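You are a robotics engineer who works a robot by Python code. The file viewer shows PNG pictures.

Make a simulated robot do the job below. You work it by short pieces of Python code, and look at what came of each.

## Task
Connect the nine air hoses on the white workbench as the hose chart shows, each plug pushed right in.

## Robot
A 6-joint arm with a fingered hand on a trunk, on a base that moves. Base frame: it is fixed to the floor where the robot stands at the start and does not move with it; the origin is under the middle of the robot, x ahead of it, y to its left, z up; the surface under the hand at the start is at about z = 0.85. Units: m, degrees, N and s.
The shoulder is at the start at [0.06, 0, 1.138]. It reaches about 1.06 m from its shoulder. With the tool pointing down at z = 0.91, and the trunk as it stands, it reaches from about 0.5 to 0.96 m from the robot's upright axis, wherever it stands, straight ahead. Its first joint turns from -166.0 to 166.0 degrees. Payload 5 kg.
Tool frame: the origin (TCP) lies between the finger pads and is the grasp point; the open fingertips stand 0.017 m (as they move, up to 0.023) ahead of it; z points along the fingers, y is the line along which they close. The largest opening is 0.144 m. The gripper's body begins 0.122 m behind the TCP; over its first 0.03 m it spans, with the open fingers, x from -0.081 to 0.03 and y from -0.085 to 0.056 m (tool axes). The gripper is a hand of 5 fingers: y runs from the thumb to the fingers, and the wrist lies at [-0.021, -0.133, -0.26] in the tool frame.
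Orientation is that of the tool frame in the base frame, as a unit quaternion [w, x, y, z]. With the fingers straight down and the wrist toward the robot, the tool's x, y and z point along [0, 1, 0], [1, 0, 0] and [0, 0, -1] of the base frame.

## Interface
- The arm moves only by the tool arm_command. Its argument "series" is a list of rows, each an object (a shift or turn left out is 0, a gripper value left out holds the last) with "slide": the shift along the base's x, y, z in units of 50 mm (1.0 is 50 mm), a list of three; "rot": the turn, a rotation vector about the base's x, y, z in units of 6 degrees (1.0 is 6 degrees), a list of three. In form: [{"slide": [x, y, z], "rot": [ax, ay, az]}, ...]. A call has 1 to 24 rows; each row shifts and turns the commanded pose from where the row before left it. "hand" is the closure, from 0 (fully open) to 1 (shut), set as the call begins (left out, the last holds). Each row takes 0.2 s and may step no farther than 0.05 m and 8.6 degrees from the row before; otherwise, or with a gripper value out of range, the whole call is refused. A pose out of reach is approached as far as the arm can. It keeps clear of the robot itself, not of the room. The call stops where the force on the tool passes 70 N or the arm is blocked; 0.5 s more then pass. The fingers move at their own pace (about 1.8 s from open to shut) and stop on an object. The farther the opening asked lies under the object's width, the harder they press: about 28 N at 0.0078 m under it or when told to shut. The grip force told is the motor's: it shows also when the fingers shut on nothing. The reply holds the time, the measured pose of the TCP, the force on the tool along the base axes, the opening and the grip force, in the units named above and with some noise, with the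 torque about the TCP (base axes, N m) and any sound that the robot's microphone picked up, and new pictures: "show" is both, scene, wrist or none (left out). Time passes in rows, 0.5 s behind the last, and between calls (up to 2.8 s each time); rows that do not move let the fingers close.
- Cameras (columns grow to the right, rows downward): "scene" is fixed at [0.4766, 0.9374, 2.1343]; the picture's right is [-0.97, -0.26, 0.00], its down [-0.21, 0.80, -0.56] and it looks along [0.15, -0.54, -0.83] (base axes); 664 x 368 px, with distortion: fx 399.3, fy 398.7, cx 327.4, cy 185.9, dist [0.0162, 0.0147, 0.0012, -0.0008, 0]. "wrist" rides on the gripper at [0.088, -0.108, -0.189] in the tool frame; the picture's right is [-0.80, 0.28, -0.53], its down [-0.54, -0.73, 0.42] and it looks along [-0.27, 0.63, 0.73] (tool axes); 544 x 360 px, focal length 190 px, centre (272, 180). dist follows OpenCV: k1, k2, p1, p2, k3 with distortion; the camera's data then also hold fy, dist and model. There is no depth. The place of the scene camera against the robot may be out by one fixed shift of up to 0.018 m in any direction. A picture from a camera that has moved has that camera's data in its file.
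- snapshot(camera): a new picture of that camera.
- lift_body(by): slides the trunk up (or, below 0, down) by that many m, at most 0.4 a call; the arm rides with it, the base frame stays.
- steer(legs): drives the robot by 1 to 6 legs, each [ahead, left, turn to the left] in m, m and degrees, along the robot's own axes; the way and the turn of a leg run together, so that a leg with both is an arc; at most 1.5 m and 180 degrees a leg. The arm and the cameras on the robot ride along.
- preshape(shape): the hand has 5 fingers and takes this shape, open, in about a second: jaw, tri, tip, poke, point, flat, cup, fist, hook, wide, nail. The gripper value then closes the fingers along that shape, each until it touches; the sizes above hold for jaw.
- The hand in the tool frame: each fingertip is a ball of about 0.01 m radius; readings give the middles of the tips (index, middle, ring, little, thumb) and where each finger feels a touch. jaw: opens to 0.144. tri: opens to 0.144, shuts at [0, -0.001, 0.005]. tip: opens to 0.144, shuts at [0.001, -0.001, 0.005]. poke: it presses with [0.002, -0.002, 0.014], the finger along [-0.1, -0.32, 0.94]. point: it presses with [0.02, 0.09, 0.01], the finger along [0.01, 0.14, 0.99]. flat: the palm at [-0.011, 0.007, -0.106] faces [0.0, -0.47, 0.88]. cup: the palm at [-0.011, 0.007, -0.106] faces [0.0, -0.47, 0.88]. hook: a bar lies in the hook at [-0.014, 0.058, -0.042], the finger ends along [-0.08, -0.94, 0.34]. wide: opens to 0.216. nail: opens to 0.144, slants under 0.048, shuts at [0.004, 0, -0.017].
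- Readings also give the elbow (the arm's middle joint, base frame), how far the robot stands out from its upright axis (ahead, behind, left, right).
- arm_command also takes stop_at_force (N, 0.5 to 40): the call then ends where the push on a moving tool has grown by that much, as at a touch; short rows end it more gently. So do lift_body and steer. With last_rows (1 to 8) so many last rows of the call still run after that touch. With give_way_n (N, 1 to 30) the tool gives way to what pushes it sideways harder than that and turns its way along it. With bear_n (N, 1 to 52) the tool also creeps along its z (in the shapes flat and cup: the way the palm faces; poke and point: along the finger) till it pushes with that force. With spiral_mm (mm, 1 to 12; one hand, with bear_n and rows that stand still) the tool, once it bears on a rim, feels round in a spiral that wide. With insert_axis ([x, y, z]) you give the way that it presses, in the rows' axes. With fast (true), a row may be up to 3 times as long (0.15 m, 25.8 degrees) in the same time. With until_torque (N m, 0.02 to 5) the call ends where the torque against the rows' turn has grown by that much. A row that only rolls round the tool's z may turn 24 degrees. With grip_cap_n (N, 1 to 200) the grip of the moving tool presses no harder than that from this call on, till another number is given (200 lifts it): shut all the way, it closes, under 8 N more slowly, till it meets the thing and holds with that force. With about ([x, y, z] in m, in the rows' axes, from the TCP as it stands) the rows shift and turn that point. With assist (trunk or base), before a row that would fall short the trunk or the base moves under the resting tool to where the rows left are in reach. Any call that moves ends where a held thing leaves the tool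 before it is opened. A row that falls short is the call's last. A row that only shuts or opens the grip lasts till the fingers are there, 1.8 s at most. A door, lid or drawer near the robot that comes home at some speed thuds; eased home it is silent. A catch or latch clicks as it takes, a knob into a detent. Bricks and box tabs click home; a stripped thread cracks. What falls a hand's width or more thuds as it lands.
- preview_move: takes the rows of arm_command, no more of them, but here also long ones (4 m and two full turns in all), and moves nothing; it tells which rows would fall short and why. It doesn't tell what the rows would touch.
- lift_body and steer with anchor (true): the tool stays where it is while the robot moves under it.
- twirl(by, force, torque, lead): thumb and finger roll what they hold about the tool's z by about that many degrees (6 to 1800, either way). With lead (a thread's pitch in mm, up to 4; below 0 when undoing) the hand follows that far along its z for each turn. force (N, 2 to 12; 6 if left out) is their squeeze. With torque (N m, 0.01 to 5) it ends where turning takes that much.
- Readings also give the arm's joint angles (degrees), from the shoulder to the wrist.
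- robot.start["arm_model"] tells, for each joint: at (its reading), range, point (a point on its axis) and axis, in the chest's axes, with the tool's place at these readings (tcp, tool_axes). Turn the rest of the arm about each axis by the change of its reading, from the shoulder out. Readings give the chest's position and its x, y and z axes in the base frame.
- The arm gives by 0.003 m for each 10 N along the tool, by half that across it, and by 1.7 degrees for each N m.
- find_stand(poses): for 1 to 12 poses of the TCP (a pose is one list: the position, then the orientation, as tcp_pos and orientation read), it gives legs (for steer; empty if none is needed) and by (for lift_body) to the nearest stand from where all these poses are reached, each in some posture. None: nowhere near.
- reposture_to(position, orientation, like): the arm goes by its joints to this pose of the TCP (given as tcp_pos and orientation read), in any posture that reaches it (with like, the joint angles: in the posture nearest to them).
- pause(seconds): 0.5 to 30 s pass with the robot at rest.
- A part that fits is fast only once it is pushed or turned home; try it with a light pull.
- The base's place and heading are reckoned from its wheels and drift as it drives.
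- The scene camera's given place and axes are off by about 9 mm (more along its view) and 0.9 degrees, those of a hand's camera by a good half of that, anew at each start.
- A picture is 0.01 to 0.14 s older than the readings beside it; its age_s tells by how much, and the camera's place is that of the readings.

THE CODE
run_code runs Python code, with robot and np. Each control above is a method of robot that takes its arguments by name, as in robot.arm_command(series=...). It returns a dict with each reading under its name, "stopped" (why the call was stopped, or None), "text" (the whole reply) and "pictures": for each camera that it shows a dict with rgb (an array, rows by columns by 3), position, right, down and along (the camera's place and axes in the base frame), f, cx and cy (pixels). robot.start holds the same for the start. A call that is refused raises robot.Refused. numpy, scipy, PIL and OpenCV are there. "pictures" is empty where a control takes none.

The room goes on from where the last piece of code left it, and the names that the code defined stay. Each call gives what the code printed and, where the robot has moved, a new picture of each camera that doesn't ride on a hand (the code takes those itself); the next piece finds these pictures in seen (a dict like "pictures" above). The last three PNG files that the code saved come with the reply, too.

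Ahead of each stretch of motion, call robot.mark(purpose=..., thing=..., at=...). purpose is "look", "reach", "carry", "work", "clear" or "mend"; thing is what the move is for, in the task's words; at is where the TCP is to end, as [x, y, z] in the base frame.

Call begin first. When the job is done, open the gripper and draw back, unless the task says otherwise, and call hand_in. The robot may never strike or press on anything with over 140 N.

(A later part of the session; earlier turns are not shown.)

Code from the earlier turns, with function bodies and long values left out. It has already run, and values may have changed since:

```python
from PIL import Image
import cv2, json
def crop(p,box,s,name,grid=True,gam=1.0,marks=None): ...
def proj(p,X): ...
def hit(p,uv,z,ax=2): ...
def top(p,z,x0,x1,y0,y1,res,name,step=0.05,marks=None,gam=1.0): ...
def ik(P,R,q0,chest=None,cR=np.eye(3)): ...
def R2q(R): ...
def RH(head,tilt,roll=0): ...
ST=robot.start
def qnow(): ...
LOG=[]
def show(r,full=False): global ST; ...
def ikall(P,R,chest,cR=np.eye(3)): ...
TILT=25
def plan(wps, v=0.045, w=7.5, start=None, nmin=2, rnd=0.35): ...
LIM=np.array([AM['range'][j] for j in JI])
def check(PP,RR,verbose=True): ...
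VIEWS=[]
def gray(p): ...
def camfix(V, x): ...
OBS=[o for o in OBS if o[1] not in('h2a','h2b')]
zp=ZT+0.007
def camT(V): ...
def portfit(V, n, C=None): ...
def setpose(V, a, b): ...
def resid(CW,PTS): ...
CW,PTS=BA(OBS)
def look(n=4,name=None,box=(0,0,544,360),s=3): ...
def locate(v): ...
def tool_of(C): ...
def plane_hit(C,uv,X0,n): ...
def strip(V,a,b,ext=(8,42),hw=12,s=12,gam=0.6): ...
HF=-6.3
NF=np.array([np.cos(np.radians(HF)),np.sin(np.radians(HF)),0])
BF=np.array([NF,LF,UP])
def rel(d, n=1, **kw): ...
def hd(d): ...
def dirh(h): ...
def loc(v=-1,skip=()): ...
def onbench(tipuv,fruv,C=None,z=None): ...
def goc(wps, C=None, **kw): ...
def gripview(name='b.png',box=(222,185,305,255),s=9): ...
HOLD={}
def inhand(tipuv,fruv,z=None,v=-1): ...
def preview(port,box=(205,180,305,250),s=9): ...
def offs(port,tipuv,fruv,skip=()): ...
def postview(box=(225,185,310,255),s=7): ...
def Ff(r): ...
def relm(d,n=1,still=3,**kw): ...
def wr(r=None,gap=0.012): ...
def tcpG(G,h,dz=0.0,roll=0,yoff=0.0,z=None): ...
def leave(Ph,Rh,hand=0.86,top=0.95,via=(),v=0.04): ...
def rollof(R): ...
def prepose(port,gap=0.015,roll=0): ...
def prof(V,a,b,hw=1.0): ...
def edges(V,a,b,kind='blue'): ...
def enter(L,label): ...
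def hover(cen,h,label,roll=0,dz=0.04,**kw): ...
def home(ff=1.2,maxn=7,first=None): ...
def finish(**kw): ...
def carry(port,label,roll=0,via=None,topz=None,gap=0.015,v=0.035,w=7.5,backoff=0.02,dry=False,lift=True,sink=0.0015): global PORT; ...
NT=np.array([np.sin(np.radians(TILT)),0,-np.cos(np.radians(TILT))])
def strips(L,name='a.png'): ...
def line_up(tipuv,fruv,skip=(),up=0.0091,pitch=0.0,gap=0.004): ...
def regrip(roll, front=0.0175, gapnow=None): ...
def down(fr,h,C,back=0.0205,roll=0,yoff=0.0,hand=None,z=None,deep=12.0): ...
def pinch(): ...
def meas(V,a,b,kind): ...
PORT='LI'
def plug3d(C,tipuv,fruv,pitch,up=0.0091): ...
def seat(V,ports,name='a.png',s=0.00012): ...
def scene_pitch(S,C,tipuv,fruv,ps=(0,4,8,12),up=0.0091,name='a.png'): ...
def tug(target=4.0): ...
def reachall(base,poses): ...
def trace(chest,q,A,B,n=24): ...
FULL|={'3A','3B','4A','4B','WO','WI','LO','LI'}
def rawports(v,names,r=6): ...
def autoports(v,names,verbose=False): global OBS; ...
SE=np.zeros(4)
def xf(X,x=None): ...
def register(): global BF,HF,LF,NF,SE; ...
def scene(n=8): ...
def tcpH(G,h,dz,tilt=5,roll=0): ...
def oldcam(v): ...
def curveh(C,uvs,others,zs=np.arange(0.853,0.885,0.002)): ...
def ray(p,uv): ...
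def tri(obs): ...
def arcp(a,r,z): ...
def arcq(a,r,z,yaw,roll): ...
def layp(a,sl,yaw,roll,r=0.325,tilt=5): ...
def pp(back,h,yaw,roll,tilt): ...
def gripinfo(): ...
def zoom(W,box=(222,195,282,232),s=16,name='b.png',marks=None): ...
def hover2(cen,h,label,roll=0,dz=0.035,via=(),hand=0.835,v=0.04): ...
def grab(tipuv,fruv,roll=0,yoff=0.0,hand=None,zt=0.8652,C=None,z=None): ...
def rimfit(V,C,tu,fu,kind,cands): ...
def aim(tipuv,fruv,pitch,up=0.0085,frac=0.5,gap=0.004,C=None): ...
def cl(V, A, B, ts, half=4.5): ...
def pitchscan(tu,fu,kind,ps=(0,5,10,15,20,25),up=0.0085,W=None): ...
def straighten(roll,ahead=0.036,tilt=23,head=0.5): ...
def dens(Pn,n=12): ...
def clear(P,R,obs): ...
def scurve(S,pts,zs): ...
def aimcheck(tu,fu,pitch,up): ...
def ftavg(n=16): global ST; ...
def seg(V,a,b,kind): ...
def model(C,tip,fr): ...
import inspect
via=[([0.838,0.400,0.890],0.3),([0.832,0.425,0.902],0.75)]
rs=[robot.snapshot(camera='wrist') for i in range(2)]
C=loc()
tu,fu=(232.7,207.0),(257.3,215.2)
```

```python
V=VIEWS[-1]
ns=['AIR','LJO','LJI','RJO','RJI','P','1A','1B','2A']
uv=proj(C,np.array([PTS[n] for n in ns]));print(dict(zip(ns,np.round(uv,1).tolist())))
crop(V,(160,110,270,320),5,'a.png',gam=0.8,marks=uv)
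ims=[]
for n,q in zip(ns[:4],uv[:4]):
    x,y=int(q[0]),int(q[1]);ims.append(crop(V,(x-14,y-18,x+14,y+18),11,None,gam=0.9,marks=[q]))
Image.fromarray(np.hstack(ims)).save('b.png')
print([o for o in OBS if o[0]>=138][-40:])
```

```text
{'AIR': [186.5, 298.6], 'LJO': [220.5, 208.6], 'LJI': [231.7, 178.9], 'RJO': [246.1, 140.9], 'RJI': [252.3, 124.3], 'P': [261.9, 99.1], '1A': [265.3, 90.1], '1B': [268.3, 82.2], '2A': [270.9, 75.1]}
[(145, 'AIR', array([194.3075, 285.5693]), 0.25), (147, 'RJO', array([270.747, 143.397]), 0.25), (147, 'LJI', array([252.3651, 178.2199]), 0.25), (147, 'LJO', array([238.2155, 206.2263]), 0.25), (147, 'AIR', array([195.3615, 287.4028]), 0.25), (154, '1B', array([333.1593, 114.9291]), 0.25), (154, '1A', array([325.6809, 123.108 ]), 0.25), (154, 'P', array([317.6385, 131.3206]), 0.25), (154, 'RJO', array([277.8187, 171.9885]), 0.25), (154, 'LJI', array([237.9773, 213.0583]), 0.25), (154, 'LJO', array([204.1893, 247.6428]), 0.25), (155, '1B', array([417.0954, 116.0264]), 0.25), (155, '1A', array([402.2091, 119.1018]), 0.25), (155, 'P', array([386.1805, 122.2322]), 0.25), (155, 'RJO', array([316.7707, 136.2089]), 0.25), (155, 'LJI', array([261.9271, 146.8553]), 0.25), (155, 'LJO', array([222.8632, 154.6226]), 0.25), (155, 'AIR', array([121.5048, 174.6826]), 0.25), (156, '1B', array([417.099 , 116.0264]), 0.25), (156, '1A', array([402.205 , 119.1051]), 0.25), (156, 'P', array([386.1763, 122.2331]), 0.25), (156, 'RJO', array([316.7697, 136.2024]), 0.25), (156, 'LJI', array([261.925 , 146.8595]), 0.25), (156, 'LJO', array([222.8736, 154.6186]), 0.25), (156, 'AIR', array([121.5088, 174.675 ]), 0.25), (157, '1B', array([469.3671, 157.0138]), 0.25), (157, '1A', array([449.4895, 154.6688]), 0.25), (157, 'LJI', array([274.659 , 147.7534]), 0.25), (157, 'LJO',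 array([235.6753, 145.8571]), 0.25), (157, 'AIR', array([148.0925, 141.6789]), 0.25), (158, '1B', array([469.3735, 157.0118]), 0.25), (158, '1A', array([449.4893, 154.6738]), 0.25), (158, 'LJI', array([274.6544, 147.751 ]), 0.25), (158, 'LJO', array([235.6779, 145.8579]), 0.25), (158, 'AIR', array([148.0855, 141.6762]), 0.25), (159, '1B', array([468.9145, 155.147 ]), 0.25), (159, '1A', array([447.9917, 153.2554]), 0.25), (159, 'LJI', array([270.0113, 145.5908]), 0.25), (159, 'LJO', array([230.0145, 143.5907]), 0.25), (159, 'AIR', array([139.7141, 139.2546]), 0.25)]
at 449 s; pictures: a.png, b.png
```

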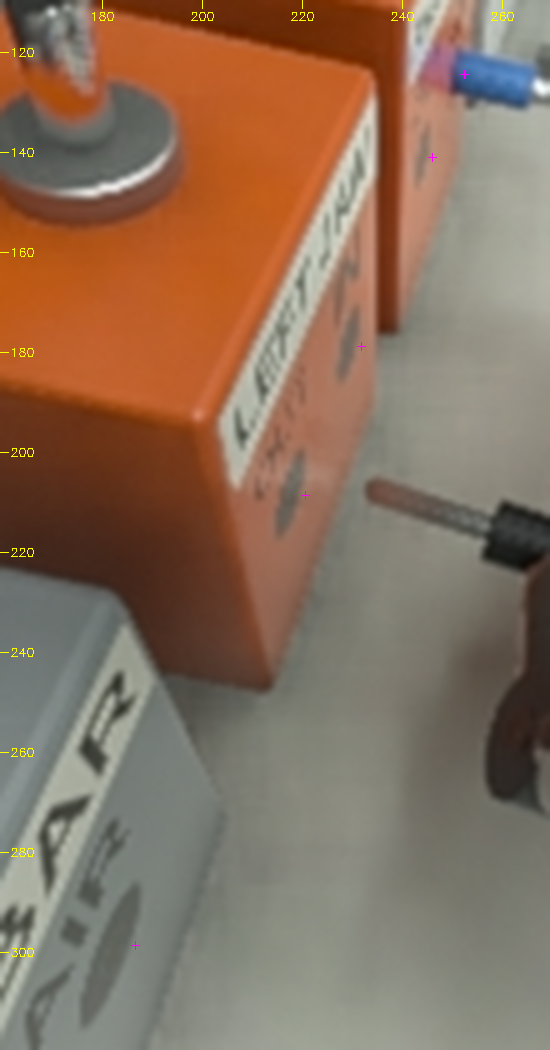

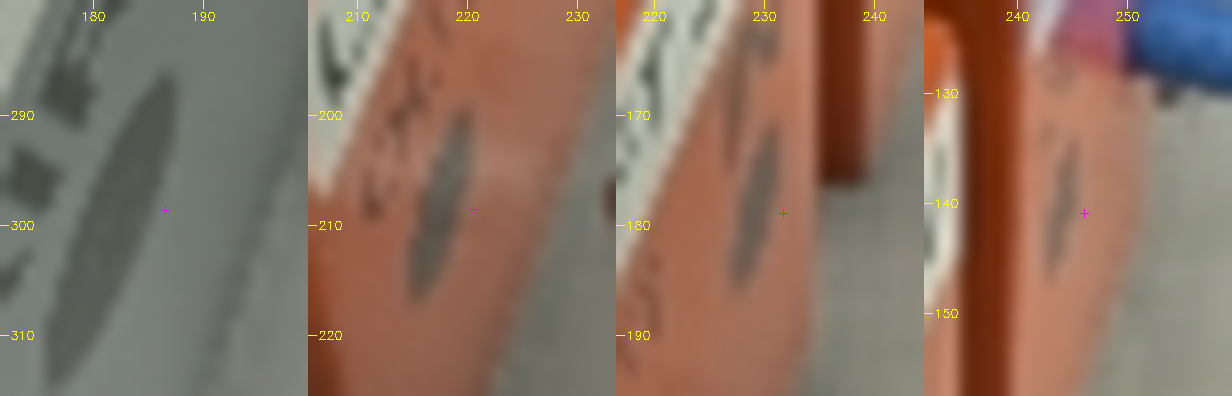

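```python
v=len(VIEWS)-1
OBS+=[(v,'AIR',np.array([181.6,300.5]),0.25),(v,'LJO',np.array([217.6,208.4]),0.25),(v,'LJI',np.array([229.2,178.5]),0.25),(v,'RJO',np.array([244.1,140.6]),0.25)]
C=locate(v)
A=aim(tu,fu,2,0.0105,frac=1.0,gap=0.005,C=C)
robot.mark(purpose='work',thing='black hose plug into LEFT JAW OUT',at=[float(x) for x in A[0]+0.035*NF])
goc([(A[0],A[1])],C,v=0.02,w=5)
W=look(12);C=loc()
zoom(W,box=(215,190,295,235),s=13,name='b.png',marks=np.r_[HOLD['uv'],proj(C,PTS[PORT])])
print(np.round(meas(W,tu,fu,'black'),2))
```

```text
loc [ 2.09  0.19  2.21 -0.03 -0.14  0.07] n 4 rms 1.61
tip-port [-14.3  -6.8  -1.1] dir [ 0.994 -0.107  0.027] -> [1. 0. 0.]
ik ok True rows 3 end [-18.  30.  72. -73.  96. 104.] maxstep 2.6
t 449.6 tcp [0.8652, 0.4372, 0.9018] F [0.1, -0.4, -0.3] T [-0.01, 0.02, 0.02] w 0.0066 gf 27.6 stop None {'touch': [[0.0008, 0.0057, -0.0109], None, None, None, [0.0032, -0.008, -0.0113]]}
view 161
loc [ 1.19  0.28  1.14  0.02 -0.06  0.05] n 4 rms 0.93
[-0.1  26.1  59.   44.64]
at 450 s; pictures: scene, b.png
```

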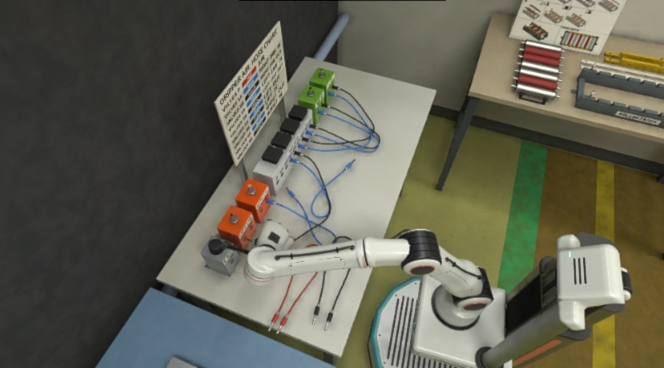

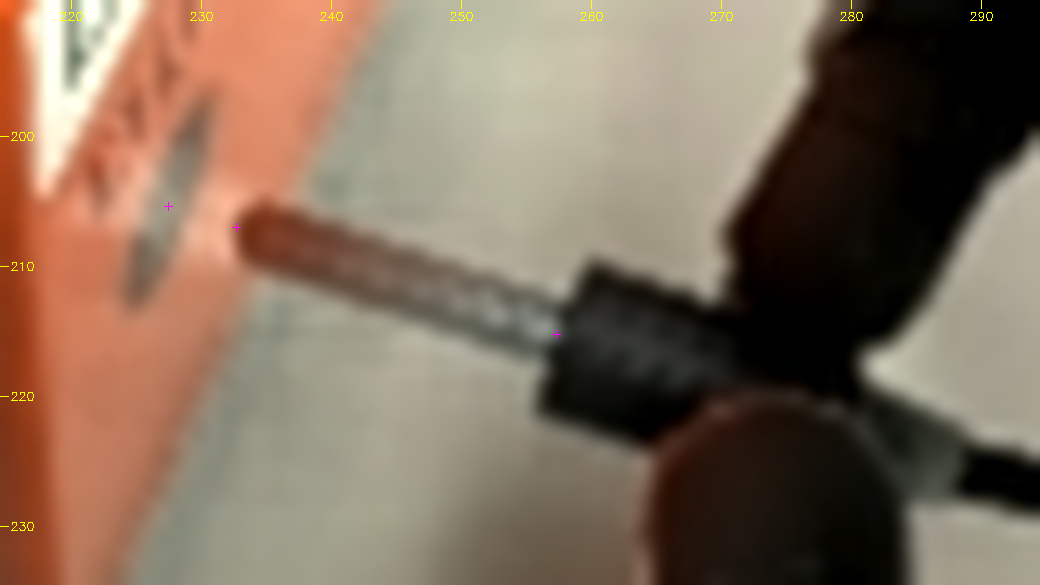

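```python
for v,t_,f_,k in ((37,(233,208.5),(257.7,216.7),'blue'),(47,(237,208.3),(262.5,215.5),'black'),(57,(235,206.7),(260.3,214.5),'black'),(58,(235,206.3),(260.2,214.3),'black'),(68,(234.5,208.3),(259,215.7),'blue'),(109,(233.5,210.5),(257.5,218.3),'black'),(117,(232,208.3),(256.5,216.5),'blue'),(138,(236.5,204),(261,212),'black'),(161,tu,fu,'black')):
    V=VIEWS[v];Cv=camfix(V,CW);tc=np.array([t for t in V['st']['touch'] if t]).mean(0);up=tc@NT
    tip,fr=plug3d(Cv,t_,f_,0,up)
    s_=np.array(seg(V,t_,f_,k));m=np.array(model(Cv,tip,fr));P,R=tool_of(Cv)
    print(v,k,'up %.4f'%up,np.round(s_,1),np.round(m,1),np.round(s_/m,3),'sum %.3f'%(s_.sum()/m.sum()),'yaw %.1f'%np.degrees(np.arcsin((R.T@(tip-fr))[1]/np.linalg.norm(tip-fr))))
rimfit(W,C,tu,fu,'black',[(p,plug3d(C,tu,fu,p,0.0105)) for p in (-5,0,5,10,15)])
V=VIEWS[57];Cv=camfix(V,CW);rimfit(V,Cv,(235,206.7),(260.3,214.5),'black',[(0,plug3d(Cv,(235,206.7),(260.3,214.5),0,0.0105))])
V=VIEWS[138];Cv=camfix(V,CW);rimfit(V,Cv,(236.5,204),(261,212),'black',[(0,plug3d(Cv,(236.5,204),(261,212),0,0.0105))])
for p in (-3,0,2,5,8):
    tip,fr=plug3d(C,tu,fu,p,0.0105);tip=fr+0.03*(tip-fr)/np.linalg.norm(tip-fr);print(p,np.round(BF@(tip-PTS[PORT])*1000,1))
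```

```text
37 blue up 0.0085 [26.1 33.1] [26.2 31.9] [0.998 1.036] sum 1.019 yaw -1.2
47 black up 0.0116 [25.8 32.8] [26.5 32.1] [0.975 1.024] sum 1.001 yaw -4.0
57 black up 0.0109 [26.2 32.3] [26.3 32. ] [0.996 1.01 ] sum 1.004 yaw -2.5
58 black up 0.0110 [26.2 32.5] [26.3 32. ] [0.997 1.016] sum 1.007 yaw -2.0
68 blue up 0.0085 [25.7 33.1] [26.1 31.7] [0.983 1.043] sum 1.016 yaw -2.9
109 black up 0.0050 [25.5 32.5] [25.9 31.5] [0.987 1.032] sum 1.012 yaw -1.6
117 blue up 0.0078 [25.8 32.8] [26.1 31.8] [0.99 1.03] sum 1.012 yaw -1.0
138 black up 0.0104 [26.  31.8] [25.9 31.6] [1.005 1.007] sum 1.006 yaw -1.4
161 black up 0.0109 [26.2 32.9] [26.3 32.2] [0.994 1.022] sum 1.010 yaw -1.1
edge [ 0.39  0.19 -0.06 -0.71  0.53  0.53  0.02  0.26  0.07  0.07] fit [0.0035 0.0002 0.0993]
-5 [ 0.0158 -0.0043 -1.0929]
0 [ 0.0067 -0.0035 -0.4744]
5 [-0.0022 -0.0026  0.1594]
10 [-0.0108 -0.0018  0.7994]
15 [-0.0191 -0.001   1.4369]
edge [ 0.02  0.45 -0.23 -0.21  0.06 -0.09 -0.7  -0.4   0.1  -0.09] fit [ 0.0156 -0.0356 -0.2352]
0 [ 0.0045 -0.0014 -0.3112]
edge [ 0.4   0.15  0.4  -0.88 -0.5   0.25  1.51  1.64  0.03  0.27] fit [0.0052 0.0734 0.2842]
0 [ 0.0055 -0.0009 -0.3693]
-3 [-5.7 -2.  -3.4]
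0 [-5.6 -0.6 -0.8]
2 [-5.6  0.3  0.9]
5 [-5.7  1.7  3.5]
8 [-5.9  3.1  6.1]
at 450 s; pictures: none, as the robot has not moved
```

```python
r=rel([15,0,-0.4],4,stop_at_force=3);wr()
W=look(4);zoom(W,box=(215,190,295,235),s=13,name='b.png',marks=HOLD['uv'])
```

```text
t 450.9 tcp [0.8805, 0.4348, 0.9001] F [-0.4, 0.4, -0.6] T [-0.01, -0.03, 0.03] w 0.0066 gf 28.3 stop None {'touch': [[0.0009, 0.0069, -0.0108], None, None, None, [0.0026, -0.0088, -0.0115]]}
F [-0.4  0.4 -0.6] M at hole [-0.   -0.05  0.01] r [44.9  0.3 10.3]
view 162
at 453 s; pictures: scene, b.png
```

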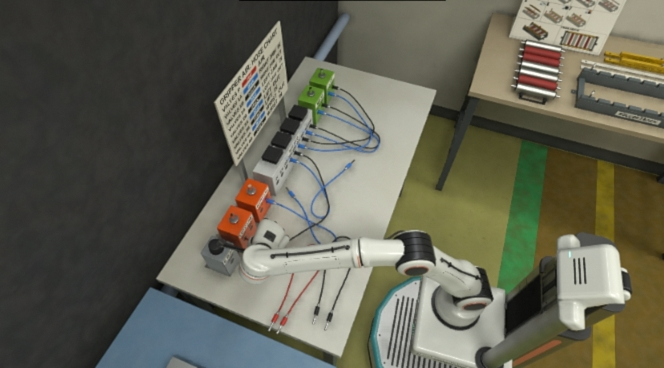

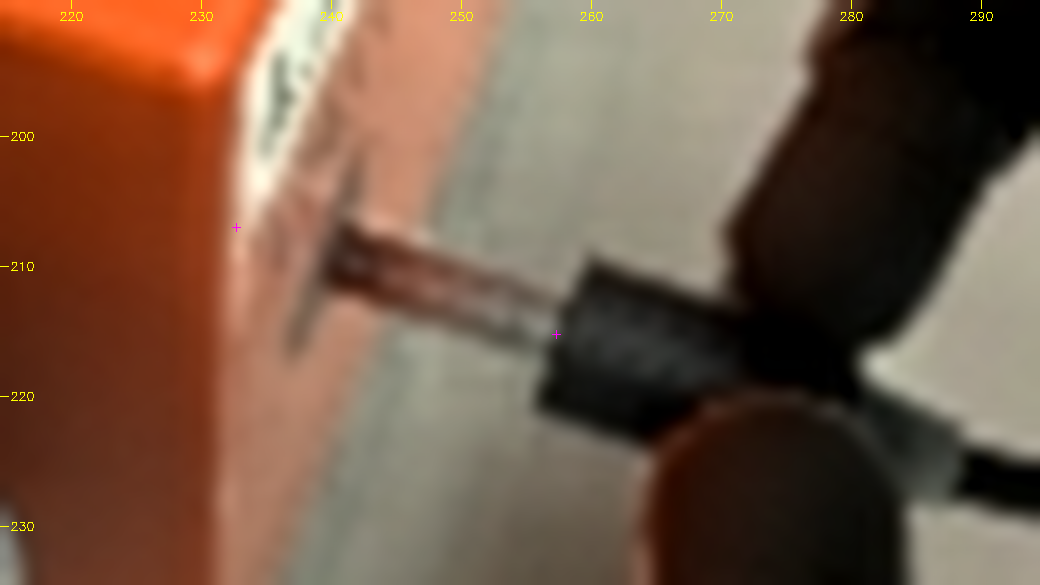

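```python
ok=finish();print(ok,FULL)
```

```text
F [-0.4  0.4 -0.6] M at hole [-0.   -0.05  0.01] r [44.9  0.3 10.3]
t 453.9 tcp [0.8877, 0.4336, 0.8987] F [-3.8, -1.8, -1.0] T [0.02, -0.02, 0.0] w 0.0064 gf 28.0 stop None {'touch': [[0.0023, 0.0053, -0.0101], None, None, None, [0.0035, -0.0085, -0.0111]]}
   step 9.0 1.0 -0.7 adv 7.3
F [-3.6 -2.2 -1. ] M at hole [-0.   -0.01  0.08] r [37.6  0.8 11.7]
t 454.8 tcp [0.8949, 0.4329, 0.9001] F [-11.5, -2.8, -0.8] T [0.04, -0.11, 0.03] w 0.0063 gf 28.3 stop None {'touch': [[0.0014, 0.006, -0.0101], None, None, None, [0.0017, -0.0075, -0.0116]]}
   step 9.0 -1.1 -0.2 adv 7.2
F [-11.1  -4.   -0.8] M at hole [ 0.01 -0.01  0.14] r [30.4  0.7 10.3]
t 455.7 tcp [0.9028, 0.4309, 0.8998] F [-9.1, -0.4, -0.7] T [0.0, -0.08, 0.04] w 0.0062 gf 28.4 stop None {'touch': [[0.0002, 0.0063, -0.0104], None, None, None, [0.0025, -0.0086, -0.0107]], 'heard': 'snap'}
   step 6.0 -1.9 -0.2 adv 8.1
F [-9.  -1.4 -0.7] M at hole [-0.    0.    0.05] r [22.3  1.8 10.6]
t 456.1 tcp [0.9032, 0.4309, 0.8997] F [-13.2, 0.2, 2.1] T [0.01, -0.09, 0.01] w 0.0063 gf 27.7 stop None {'touch': [[0.0014, 0.0057, -0.0105], None, None, None, [0.0016, -0.0079, -0.0106]]}
F [-13.1  -1.2   2.1] M at hole [0.   0.1  0.01] r [21.9  1.8 10.7]
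t 456.9 tcp [0.9007, 0.4307, 0.9005] F [9.0, 2.5, -1.7] T [0.01, 0.09, 0.1] w 0.0053 gf 28.1 stop None {'touch': [[0.0006, 0.005, -0.0104], None, None, None, [0.0029, -0.0081, -0.01]]}
pull [ 8.7  3.4 -1.7]
view 163
True {'WI', '3B', 'LI', '3A', 'WO', '4B', 'LO', '2B', '2A', 'LJO', '4A', 'RJI'}
at 457 s; pictures: scene, b.png
```

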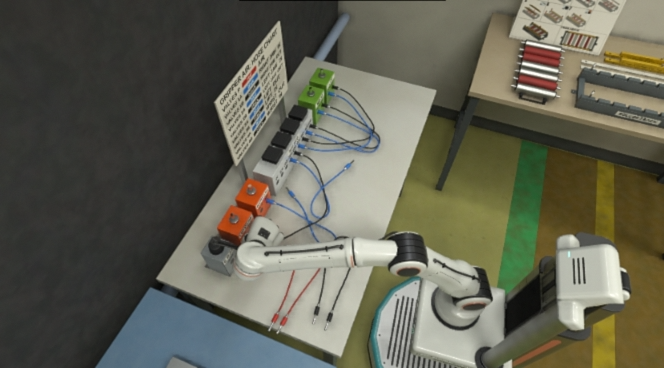

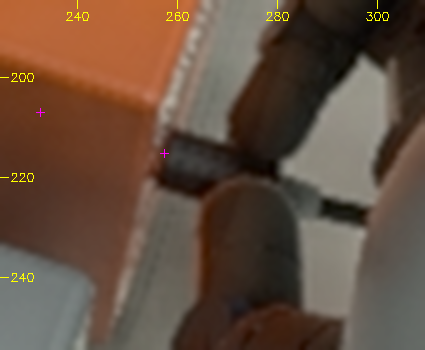

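```python
S=scene(16);top(S,0.858,0.45,0.95,-0.15,0.55,0.0006,'c.png',gam=0.8)
crop(VIEWS[-1],(260,20,544,260),4,'a.png',gam=0.7)
crop(S,(240,140,380,290),7,'b.png',gam=0.8)
```

```text
at 457 s; pictures: c.png, a.png, b.png
```

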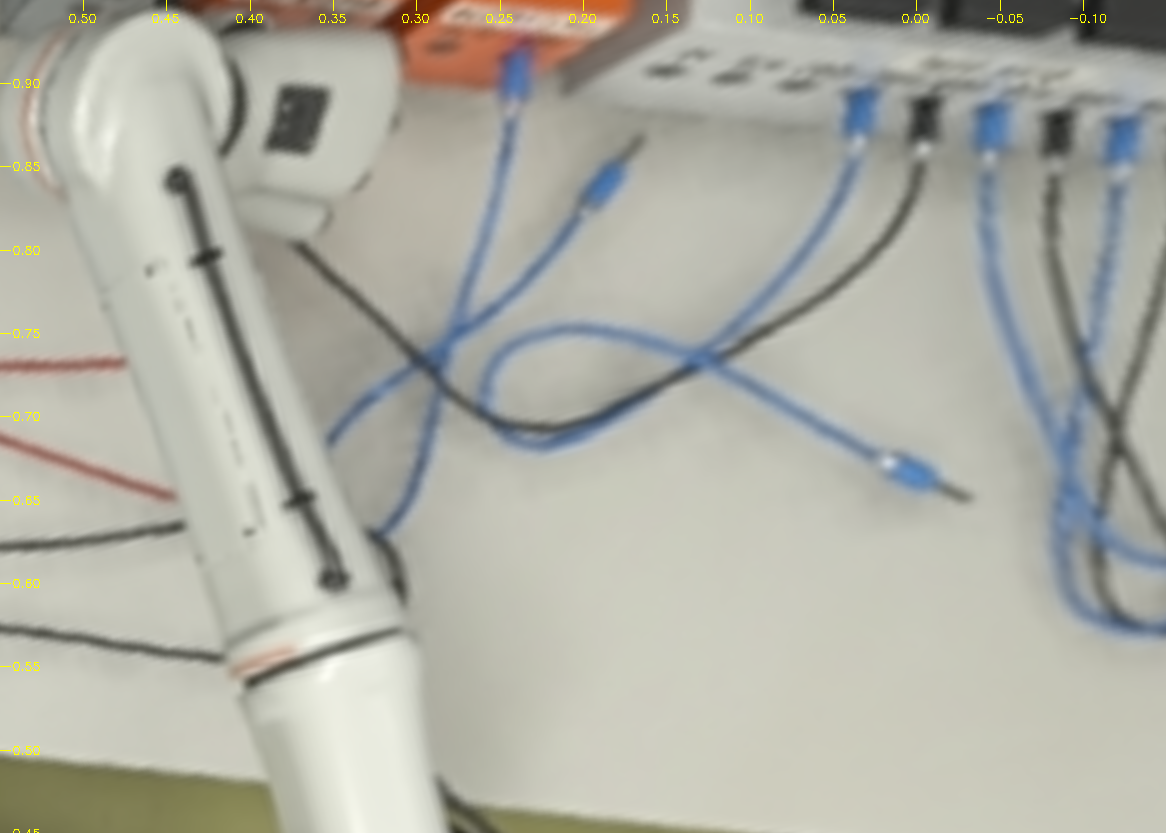

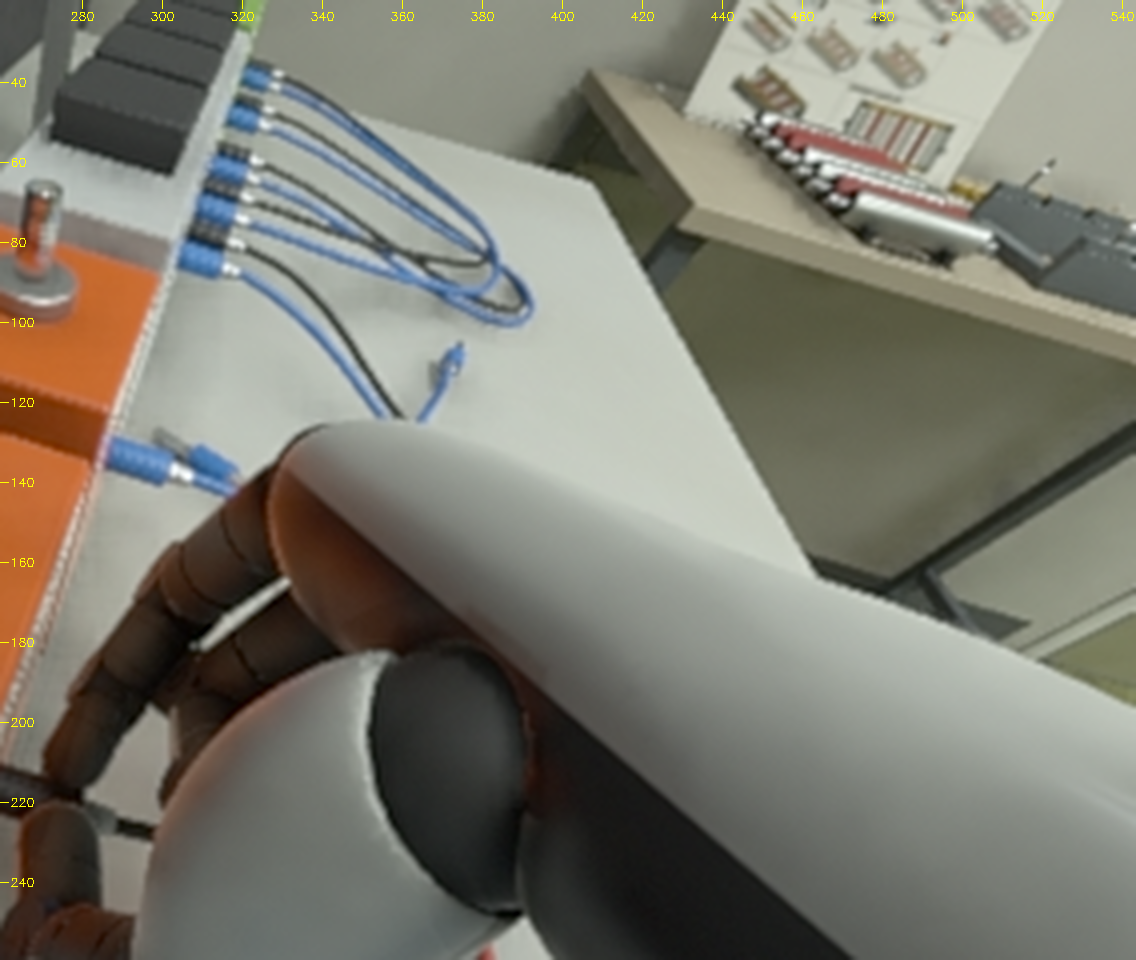

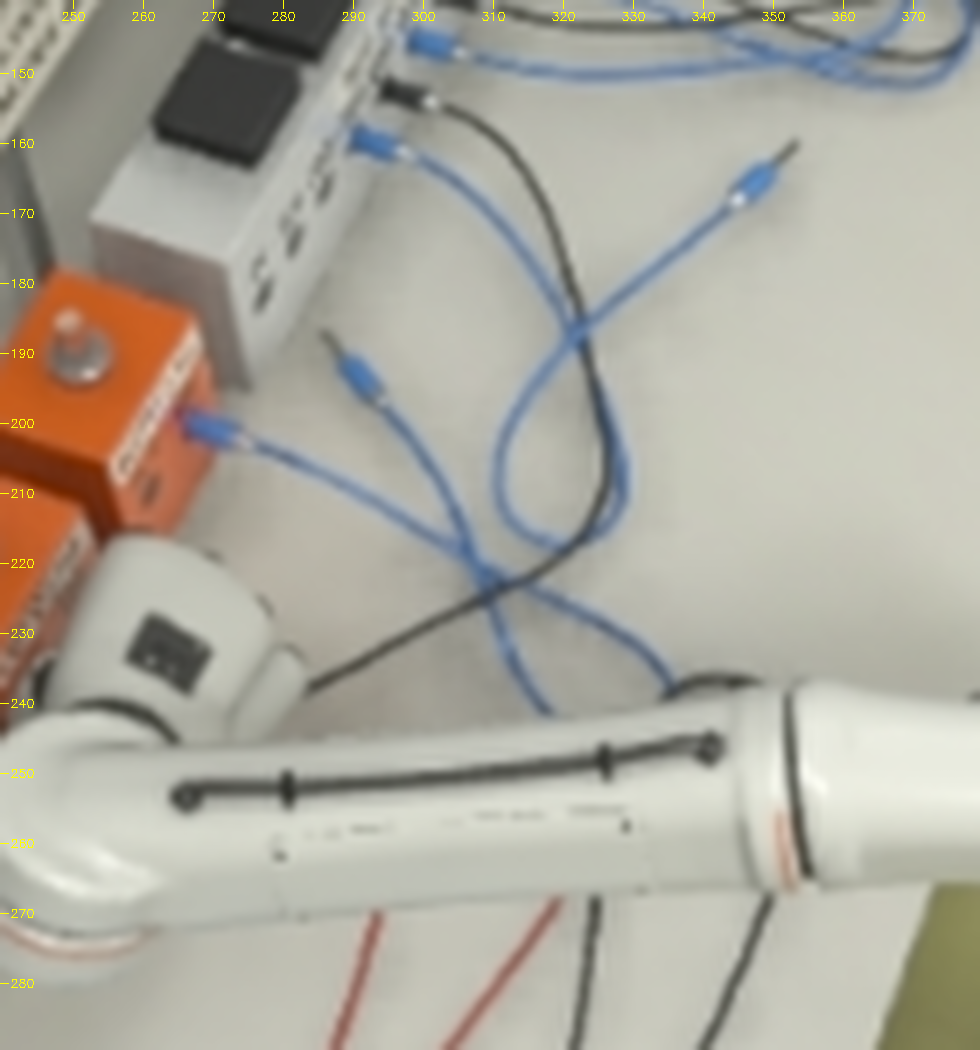

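```python
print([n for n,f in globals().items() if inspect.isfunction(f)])
print({k:v for k,v in ST.items() if k not in('pictures','text')})
print(LIM)
chest=np.array(ST['chest']['position']) if isinstance(ST.get('chest'),dict) else None
print(chest)
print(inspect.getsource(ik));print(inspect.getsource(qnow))
```

```text
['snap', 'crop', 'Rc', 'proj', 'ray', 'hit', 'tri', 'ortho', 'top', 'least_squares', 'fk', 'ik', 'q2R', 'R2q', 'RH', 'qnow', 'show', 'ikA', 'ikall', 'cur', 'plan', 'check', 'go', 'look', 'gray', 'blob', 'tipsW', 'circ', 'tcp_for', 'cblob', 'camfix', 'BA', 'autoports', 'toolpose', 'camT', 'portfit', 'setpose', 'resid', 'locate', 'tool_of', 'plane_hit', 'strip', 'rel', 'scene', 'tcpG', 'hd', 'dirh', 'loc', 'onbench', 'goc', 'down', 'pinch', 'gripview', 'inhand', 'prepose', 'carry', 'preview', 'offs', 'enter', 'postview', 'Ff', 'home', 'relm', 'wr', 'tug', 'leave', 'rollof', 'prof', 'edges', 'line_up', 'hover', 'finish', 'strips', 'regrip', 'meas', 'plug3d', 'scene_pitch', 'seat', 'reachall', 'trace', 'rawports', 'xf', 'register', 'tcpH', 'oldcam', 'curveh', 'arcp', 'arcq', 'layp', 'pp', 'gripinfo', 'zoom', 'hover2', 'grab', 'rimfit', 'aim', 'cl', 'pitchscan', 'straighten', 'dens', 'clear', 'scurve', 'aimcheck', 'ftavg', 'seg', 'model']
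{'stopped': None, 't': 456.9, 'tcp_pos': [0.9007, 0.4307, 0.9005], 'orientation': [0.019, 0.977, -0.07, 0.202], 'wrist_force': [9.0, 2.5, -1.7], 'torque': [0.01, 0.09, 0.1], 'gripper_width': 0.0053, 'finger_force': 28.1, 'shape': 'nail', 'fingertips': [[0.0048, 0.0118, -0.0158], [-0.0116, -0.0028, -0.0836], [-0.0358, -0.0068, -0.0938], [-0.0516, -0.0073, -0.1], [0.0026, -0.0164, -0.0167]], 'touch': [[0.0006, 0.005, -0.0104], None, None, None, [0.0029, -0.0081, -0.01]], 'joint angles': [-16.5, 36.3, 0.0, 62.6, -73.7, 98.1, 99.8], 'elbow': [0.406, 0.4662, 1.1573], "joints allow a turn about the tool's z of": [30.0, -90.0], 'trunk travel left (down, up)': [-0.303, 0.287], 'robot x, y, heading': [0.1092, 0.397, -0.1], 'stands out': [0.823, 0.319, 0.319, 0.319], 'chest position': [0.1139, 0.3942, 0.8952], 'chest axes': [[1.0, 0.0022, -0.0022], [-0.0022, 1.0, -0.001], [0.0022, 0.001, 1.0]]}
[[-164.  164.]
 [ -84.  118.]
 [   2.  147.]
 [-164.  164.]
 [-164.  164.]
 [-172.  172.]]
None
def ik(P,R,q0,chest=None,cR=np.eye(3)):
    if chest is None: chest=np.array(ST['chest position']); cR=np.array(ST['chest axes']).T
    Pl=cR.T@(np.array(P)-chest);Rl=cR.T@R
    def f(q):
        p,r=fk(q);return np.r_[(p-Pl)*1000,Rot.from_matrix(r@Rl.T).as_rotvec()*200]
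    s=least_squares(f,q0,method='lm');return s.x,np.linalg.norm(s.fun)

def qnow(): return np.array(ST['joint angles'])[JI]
at 457 s; pictures: none, as the robot has not moved
```

```python
print(SE)
chest=np.array(ST['chest position'])
for h in (-60,-80,-95,-112):
  for roll in (0,):
    P,R=tcpG([0.668,0.0],h,0,roll)
    for dch in ((0,0,0),(0,0,0.15),(0,-0.25,0),(0,-0.4,0),(0,-0.4,0.15)):
        o=ikall(P,R,chest+dch);print(h,dch,{k:np.round(v).astype(int).tolist() for k,v in o.items()})
print(qnow())
```

```text
[2.8453 3.831  0.8165 0.1851]
-60 (0, 0, 0) {'A': [22, 27, 86, -73, 96, 121], 'B': [22, 27, 86, 165, -96, -2]}
-60 (0, 0, 0.15) {'A': [22, 37, 92, -70, 80, 139], 'B': [22, 37, 92, 156, -80, 5]}
-60 (0, -0.25, 0) {'A': [-3, 20, 95, -72, 113, 132], 'B': [-3, 20, 95, -178, -113, 26]}
-60 (0, -0.4, 0) {'A': [-18, 24, 89, -72, 126, 135], 'B': [-18, 24, 89, -163, -126, 44]}
-60 (0, -0.4, 0.15) {'A': [-18, 35, 95, -59, 104, 155], 'B': [-18, 35, 95, -175, -104, 40]}
-80 (0, 0, 0) {'A': [22, 38, 69, -78, 119, 119], 'B': [22, 38, 69, -178, -119, 20]}
-80 (0, 0, 0.15) {'A': [22, 47, 76, -69, 101, 138], 'B': [22, 47, 76, 173, -101, 20]}
-80 (0, -0.25, 0) {'A': [0, 29, 82, -74, 131, 133], 'B': [0, 29, 82, -159, -131, 48]}
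-80 (0, -0.4, 0) {'B': [-14, 32, 77, -142, -143, 69], 'A': [-14, 32, 77, -74, 143, 136]}
-80 (0, -0.4, 0.15) {'A': [-14, 42, 84, -56, 116, 159], 'B': [-14, 42, 84, -158, -116, 56]}
-95 (0, 0, 0) {'A': [24, 47, 53, -87, 140, 113], 'B': [24, 47, 53, -159, -140, 41]}
-95 (0, 0, 0.15) {'A': [24, 54, 62, -70, 117, 136], 'B': [24, 54, 62, -172, -117, 35]}
-95 (0, -0.25, 0) {'B': [3, 35, 73, -142, -145, 68], 'A': [3, 35, 73, -77, 145, 132]}
-95 (0, -0.4, 0) {'B': [-11, 37, 70, -124, -156, 90], 'A': [-11, 37, 70, -77, 156, 137]}
-95 (0, -0.4, 0.15) {'A': [-11, 46, 77, -53, 124, 163], 'B': [-11, 46, 77, -146, -124, 69]}
-112 (0, 0, 0) {}
-112 (0, 0, 0.15) {'B': [26, 65, 43, -149, -141, 58], 'A': [26, 65, 43, -78, 141, 129]}
-112 (0, -0.25, 0) {'B': [7, 41, 64, -117, -164, 96], 'A': [7, 41, 64, -85, 164, 128]}
-112 (0, -0.4, 0) {'B': [-6, 41, 64, -101, -170, 116], 'A': [-6, 41, 64, -81, 170, 137]}
-112 (0, -0.4, 0.15) {'A': [-6, 49, 71, -48, 130, 170], 'B': [-6, 49, 71, -134, -130, 84]}
[-16.5  36.3  62.6 -73.7  98.1  99.8]
at 457 s; pictures: none, as the robot has not moved
```

```python
def portpose(n,roll,ahead=0.0205):
    R=RH(HF,TILT,roll);return PTS[n]-ahead*NF-R@(0.0105*NT+np.array([0,-0.002,0])),R
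jobs=[('r',tcpG([0.668,0.0],-112,0,0)),('r hover',tcpG([0.668,0.0],-112,0.04,0)),('LJI',portpose('LJI',12)),('b',tcpG([0.577,0.585],87,0,0)),('1B',portpose('1B',-24)),('A',tcpG([0.84,0.192],-38,0,0)),('1A',portpose('1A',-24)),('a',tcpG([0.622,0.58],90,0,0)),('RJO',portpose('RJO',-18)),('R2',tcpG([0.739,0.635],83,0,0)),('P',portpose('P',-24)),('AIR',portpose('AIR',0))]
for nm,(P,R) in jobs:
    print(nm,[ (lambda o: np.round(o['A']).astype(int).tolist() if 'A' in o else None)(ikall(P,R,chest+[0,0,dz])) for dz in (0,0.1,0.18,0.26)])
print(robot.find_stand(poses=[list(map(float,np.r_[jobs[0][1][0],R2q(jobs[0][1][1])]))]))
```

```text
r [None, [26, 62, 41, -87, 150, 120], [26, 67, 43, -75, 136, 134], [26, 74, 41, -69, 128, 141]]
r hover [None, [26, 61, 37, -99, 163, 106], [26, 64, 43, -80, 142, 128], [26, 70, 43, -71, 132, 138]]
LJI [[-9, 27, 74, -56, 80, 103], [-9, 31, 83, -56, 68, 115], [-9, 36, 87, -57, 59, 125], [-9, 43, 88, -60, 53, 134]]
b [[-15, -23, 142, 17, 23, 2], [-15, -11, 149, 91, 9, -66], [-15, 3, 151, 150, 22, -132], [-15, 21, 149, 156, 39, -149]]
1B [[6, 27, 88, -94, 72, 111], [6, 34, 92, -100, 69, 125], [6, 42, 93, -104, 68, 135], [6, 51, 91, -109, 67, 143]]
A [[2, 37, 69, -74, 99, 114], [2, 42, 75, -71, 89, 126], [2, 49, 77, -71, 82, 134], [2, 57, 75, -71, 77, 141]]
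1A [[3, 28, 87, -95, 76, 111], [3, 34, 92, -99, 73, 124], [3, 42, 92, -103, 71, 134], [3, 51, 90, -107, 70, 142]]
a [[-11, -15, 135, 30, 25, -17], [-11, -4, 141, 85, 15, -68], [-11, 9, 143, 132, 22, -120], [-11, 24, 141, 145, 35, -142]]
RJO [[-12, 31, 79, -89, 90, 106], [-12, 37, 84, -90, 84, 119], [-12, 44, 86, -91, 80, 128], [-12, 52, 84, -93, 77, 136]]
R2 [[-17, 4, 116, 7, 19, 18], [-18, 13, 121, 52, 5, -20], [-18, 23, 122, 156, 10, -127], [-18, 34, 121, 164, 21, -141]]
P [[-1, 28, 86, -95, 80, 110], [-1, 35, 91, -98, 76, 123], [-1, 42, 91, -102, 74, 133], [-1, 51, 90, -105, 73, 141]]
AIR [[-24, 41, 56, -76, 103, 101], [-24, 44, 65, -72, 91, 114], [-24, 49, 69, -71, 84, 123], [-24, 55, 69, -71, 78, 131]]
{'stopped': None, 'text': 'legs: [[0.15, -0.075, 0.0]]\nby: 0.0', 'legs': [[0.15, -0.075, 0.0]], 'by': 0.0, 'pictures': {}}
at 457 s; pictures: scene
```

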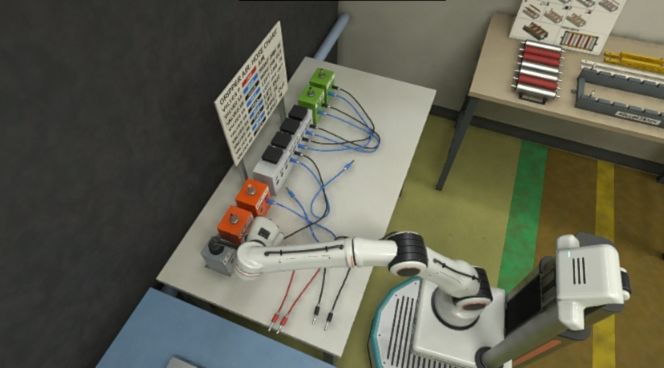

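```python
print(max(abs(l['joint angles'][5]) for l in LOG if 'joint angles' in l))
Ph,Rh=tcpG(np.array([0.666,0.002,0])-0.006*dirh(-112),-112,0.04,0)
robot.mark(purpose='reach',thing='blue hose plug for LEFT JAW IN',at=[float(x) for x in Ph-[0,0,0.04]])
r=leave(np.array([0.70,0.13,0.955]),RH(-72,25,0),hand=0.835,via=[(np.array([0.85,0.415,0.958]),RH(-10,25,0)),(np.array([0.755,0.29,0.962]),RH(-35,25,0))])
r=show(robot.lift_body(by=0.2,anchor=True));print(ST['chest position'],ST['joint angles'])
rows,PP,RR=plan([(Ph+[0.005,0.02,0.035],RH(-106,25,0)),(Ph,Rh)],0.04)
check(PP,RR);print(robot.preview_move(series=rows+[{'slide':[0,0,-0.8]}])['text'])
W=look(6,'a.png',s=2)
```

```text
150.8
ik ok True rows 12 end [  9.  30.  66. -90. 138. 105.] maxstep 9.2
t 461.9 tcp [0.6971, 0.1299, 0.9549] F [-0.2, 0.5, -0.2] T [0.03, 0.0, -0.02] w 0.0233 gf 0.0 stop None {}
t 465.4 tcp [0.6978, 0.1277, 0.9536] F [0.2, -0.3, -0.2] T [-0.03, 0.0, 0.02] w 0.0233 gf 0.0 stop None {}
[0.1132, 0.3946, 1.0944] [9.6, 37.2, 0.0, 82.8, -69.0, 106.7, 137.6]
ik ok True rows 7 end [ 26.  65.  44. -76. 139. 132.] maxstep 8.7
every row is in reach
fingertips at the last pose, as now bent (base frame): [[0.644, 0.018, 0.863], [0.684, 0.041, 0.905], [0.698, 0.062, 0.906], [0.707, 0.079, 0.907], [0.687, 0.001, 0.865]]
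view 164
at 465 s; pictures: scene, a.png
```

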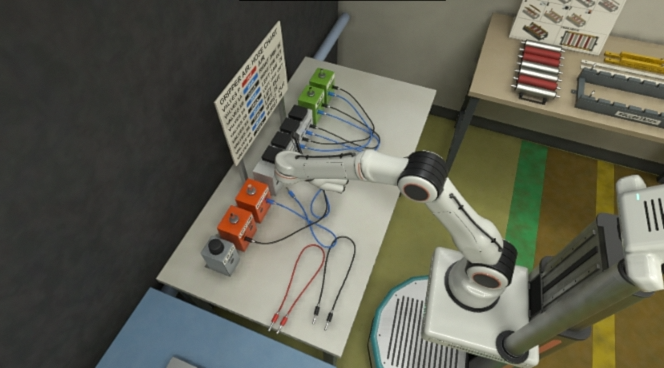

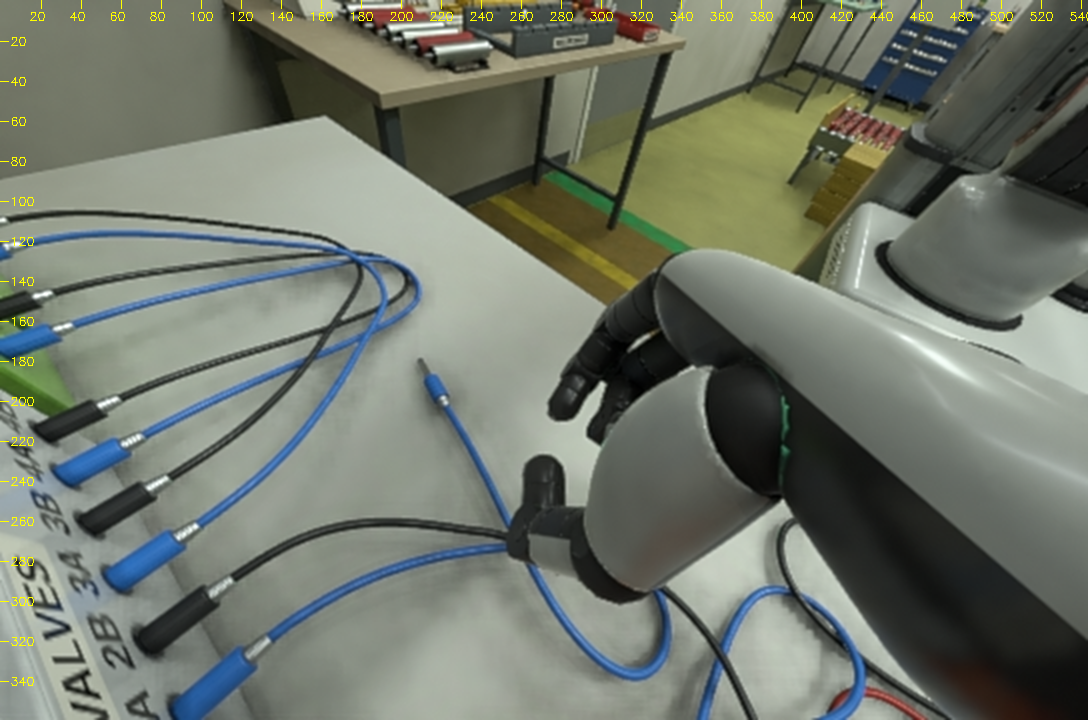

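```python
X=np.array([0.737,0.135,0.868]);ims=[]
for v in range(136,165):
    V=VIEWS[v];Cv=camfix(V,CW);q=proj(Cv,X)[0]
    if 20<q[0]<520 and 20<q[1]<340:
        x,y=int(q[0]),int(q[1]);im=crop(V,(x-20,y-20,x+20,y+20),6,None,grid=False,gam=0.8);cv2.putText(im,str(v),(3,20),0,0.6,(255,0,255),2);ims.append(im)
while len(ims)%5: ims.append(np.zeros_like(ims[0]))
Image.fromarray(np.vstack([np.hstack(ims[i:i+5]) for i in range(0,len(ims),5)])).save('a.png')
C=loc();print(hit(C,(209.5,179),zp),hit(C,(214,187.5),zp),hit(C,(219,197.5),zp))
crop(VIEWS[-1],(195,165,255,225),12,'b.png')
```

```text
[ 0.6532 -0.0315  0.859 ] [ 0.6618 -0.011   0.859 ] [0.6717 0.0112 0.859 ]
at 465 s; pictures: a.png, b.png
```

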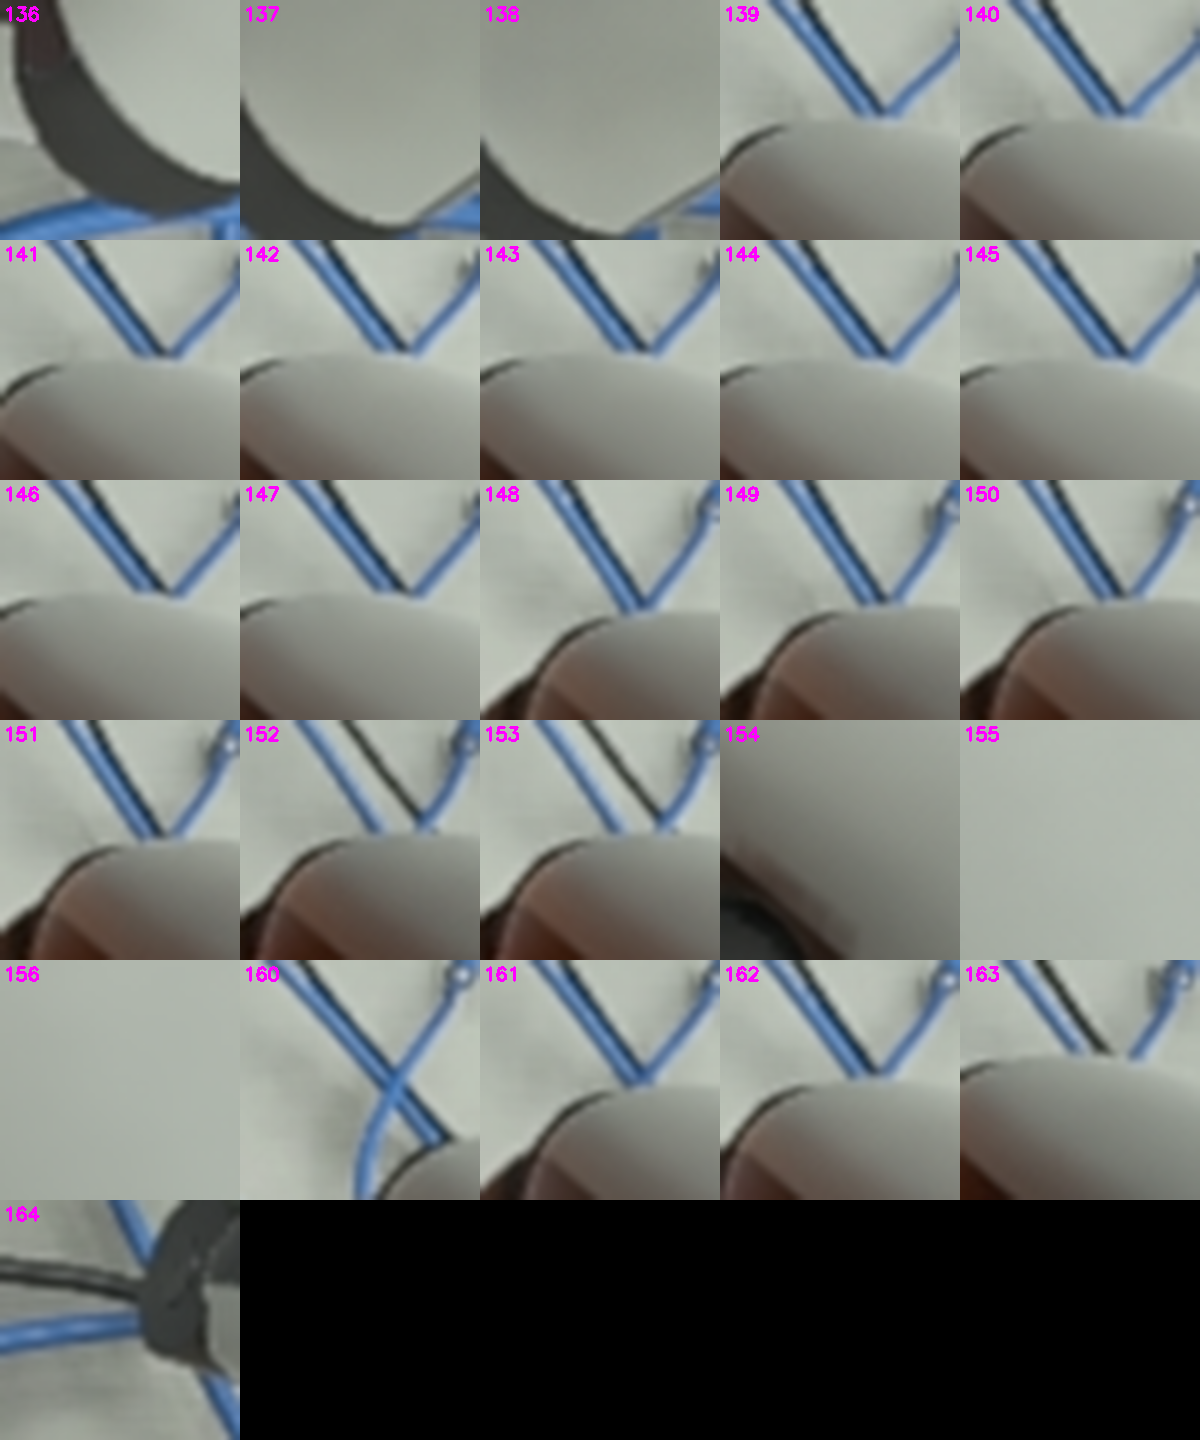

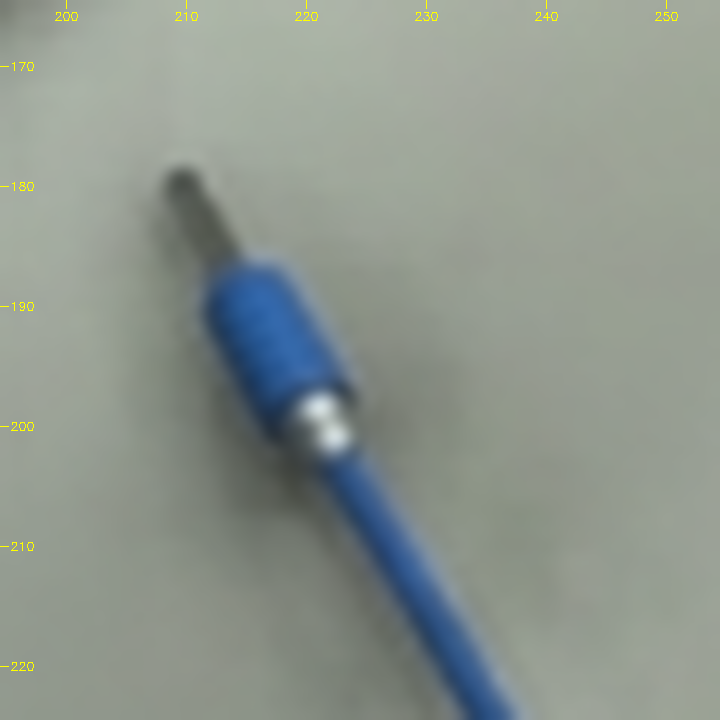

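```python
W=hover2([0.6660,-0.001],-113,'blue hose plug for LEFT JAW IN',0,0.035,via=[(Ph+[0.005,0.02,0.033],RH(-106,25,0))])
print(ST['joint angles'])
crop(W,(0,0,544,360),2,'a.png')
```

```text
ik ok True rows 7 end [ 26.  66.  42. -77. 140. 131.] maxstep 9.1
t 467.9 tcp [0.6642, 0.0047, 0.8836] F [-1.0, 0.6, -0.4] T [-0.02, 0.04, 0.02] w 0.0233 gf 0.0 stop None {}
view 165
[26.1, 65.3, 0.0, 43.4, -76.0, 139.4, 132.1]
at 468 s; pictures: scene, b.png, a.png
```

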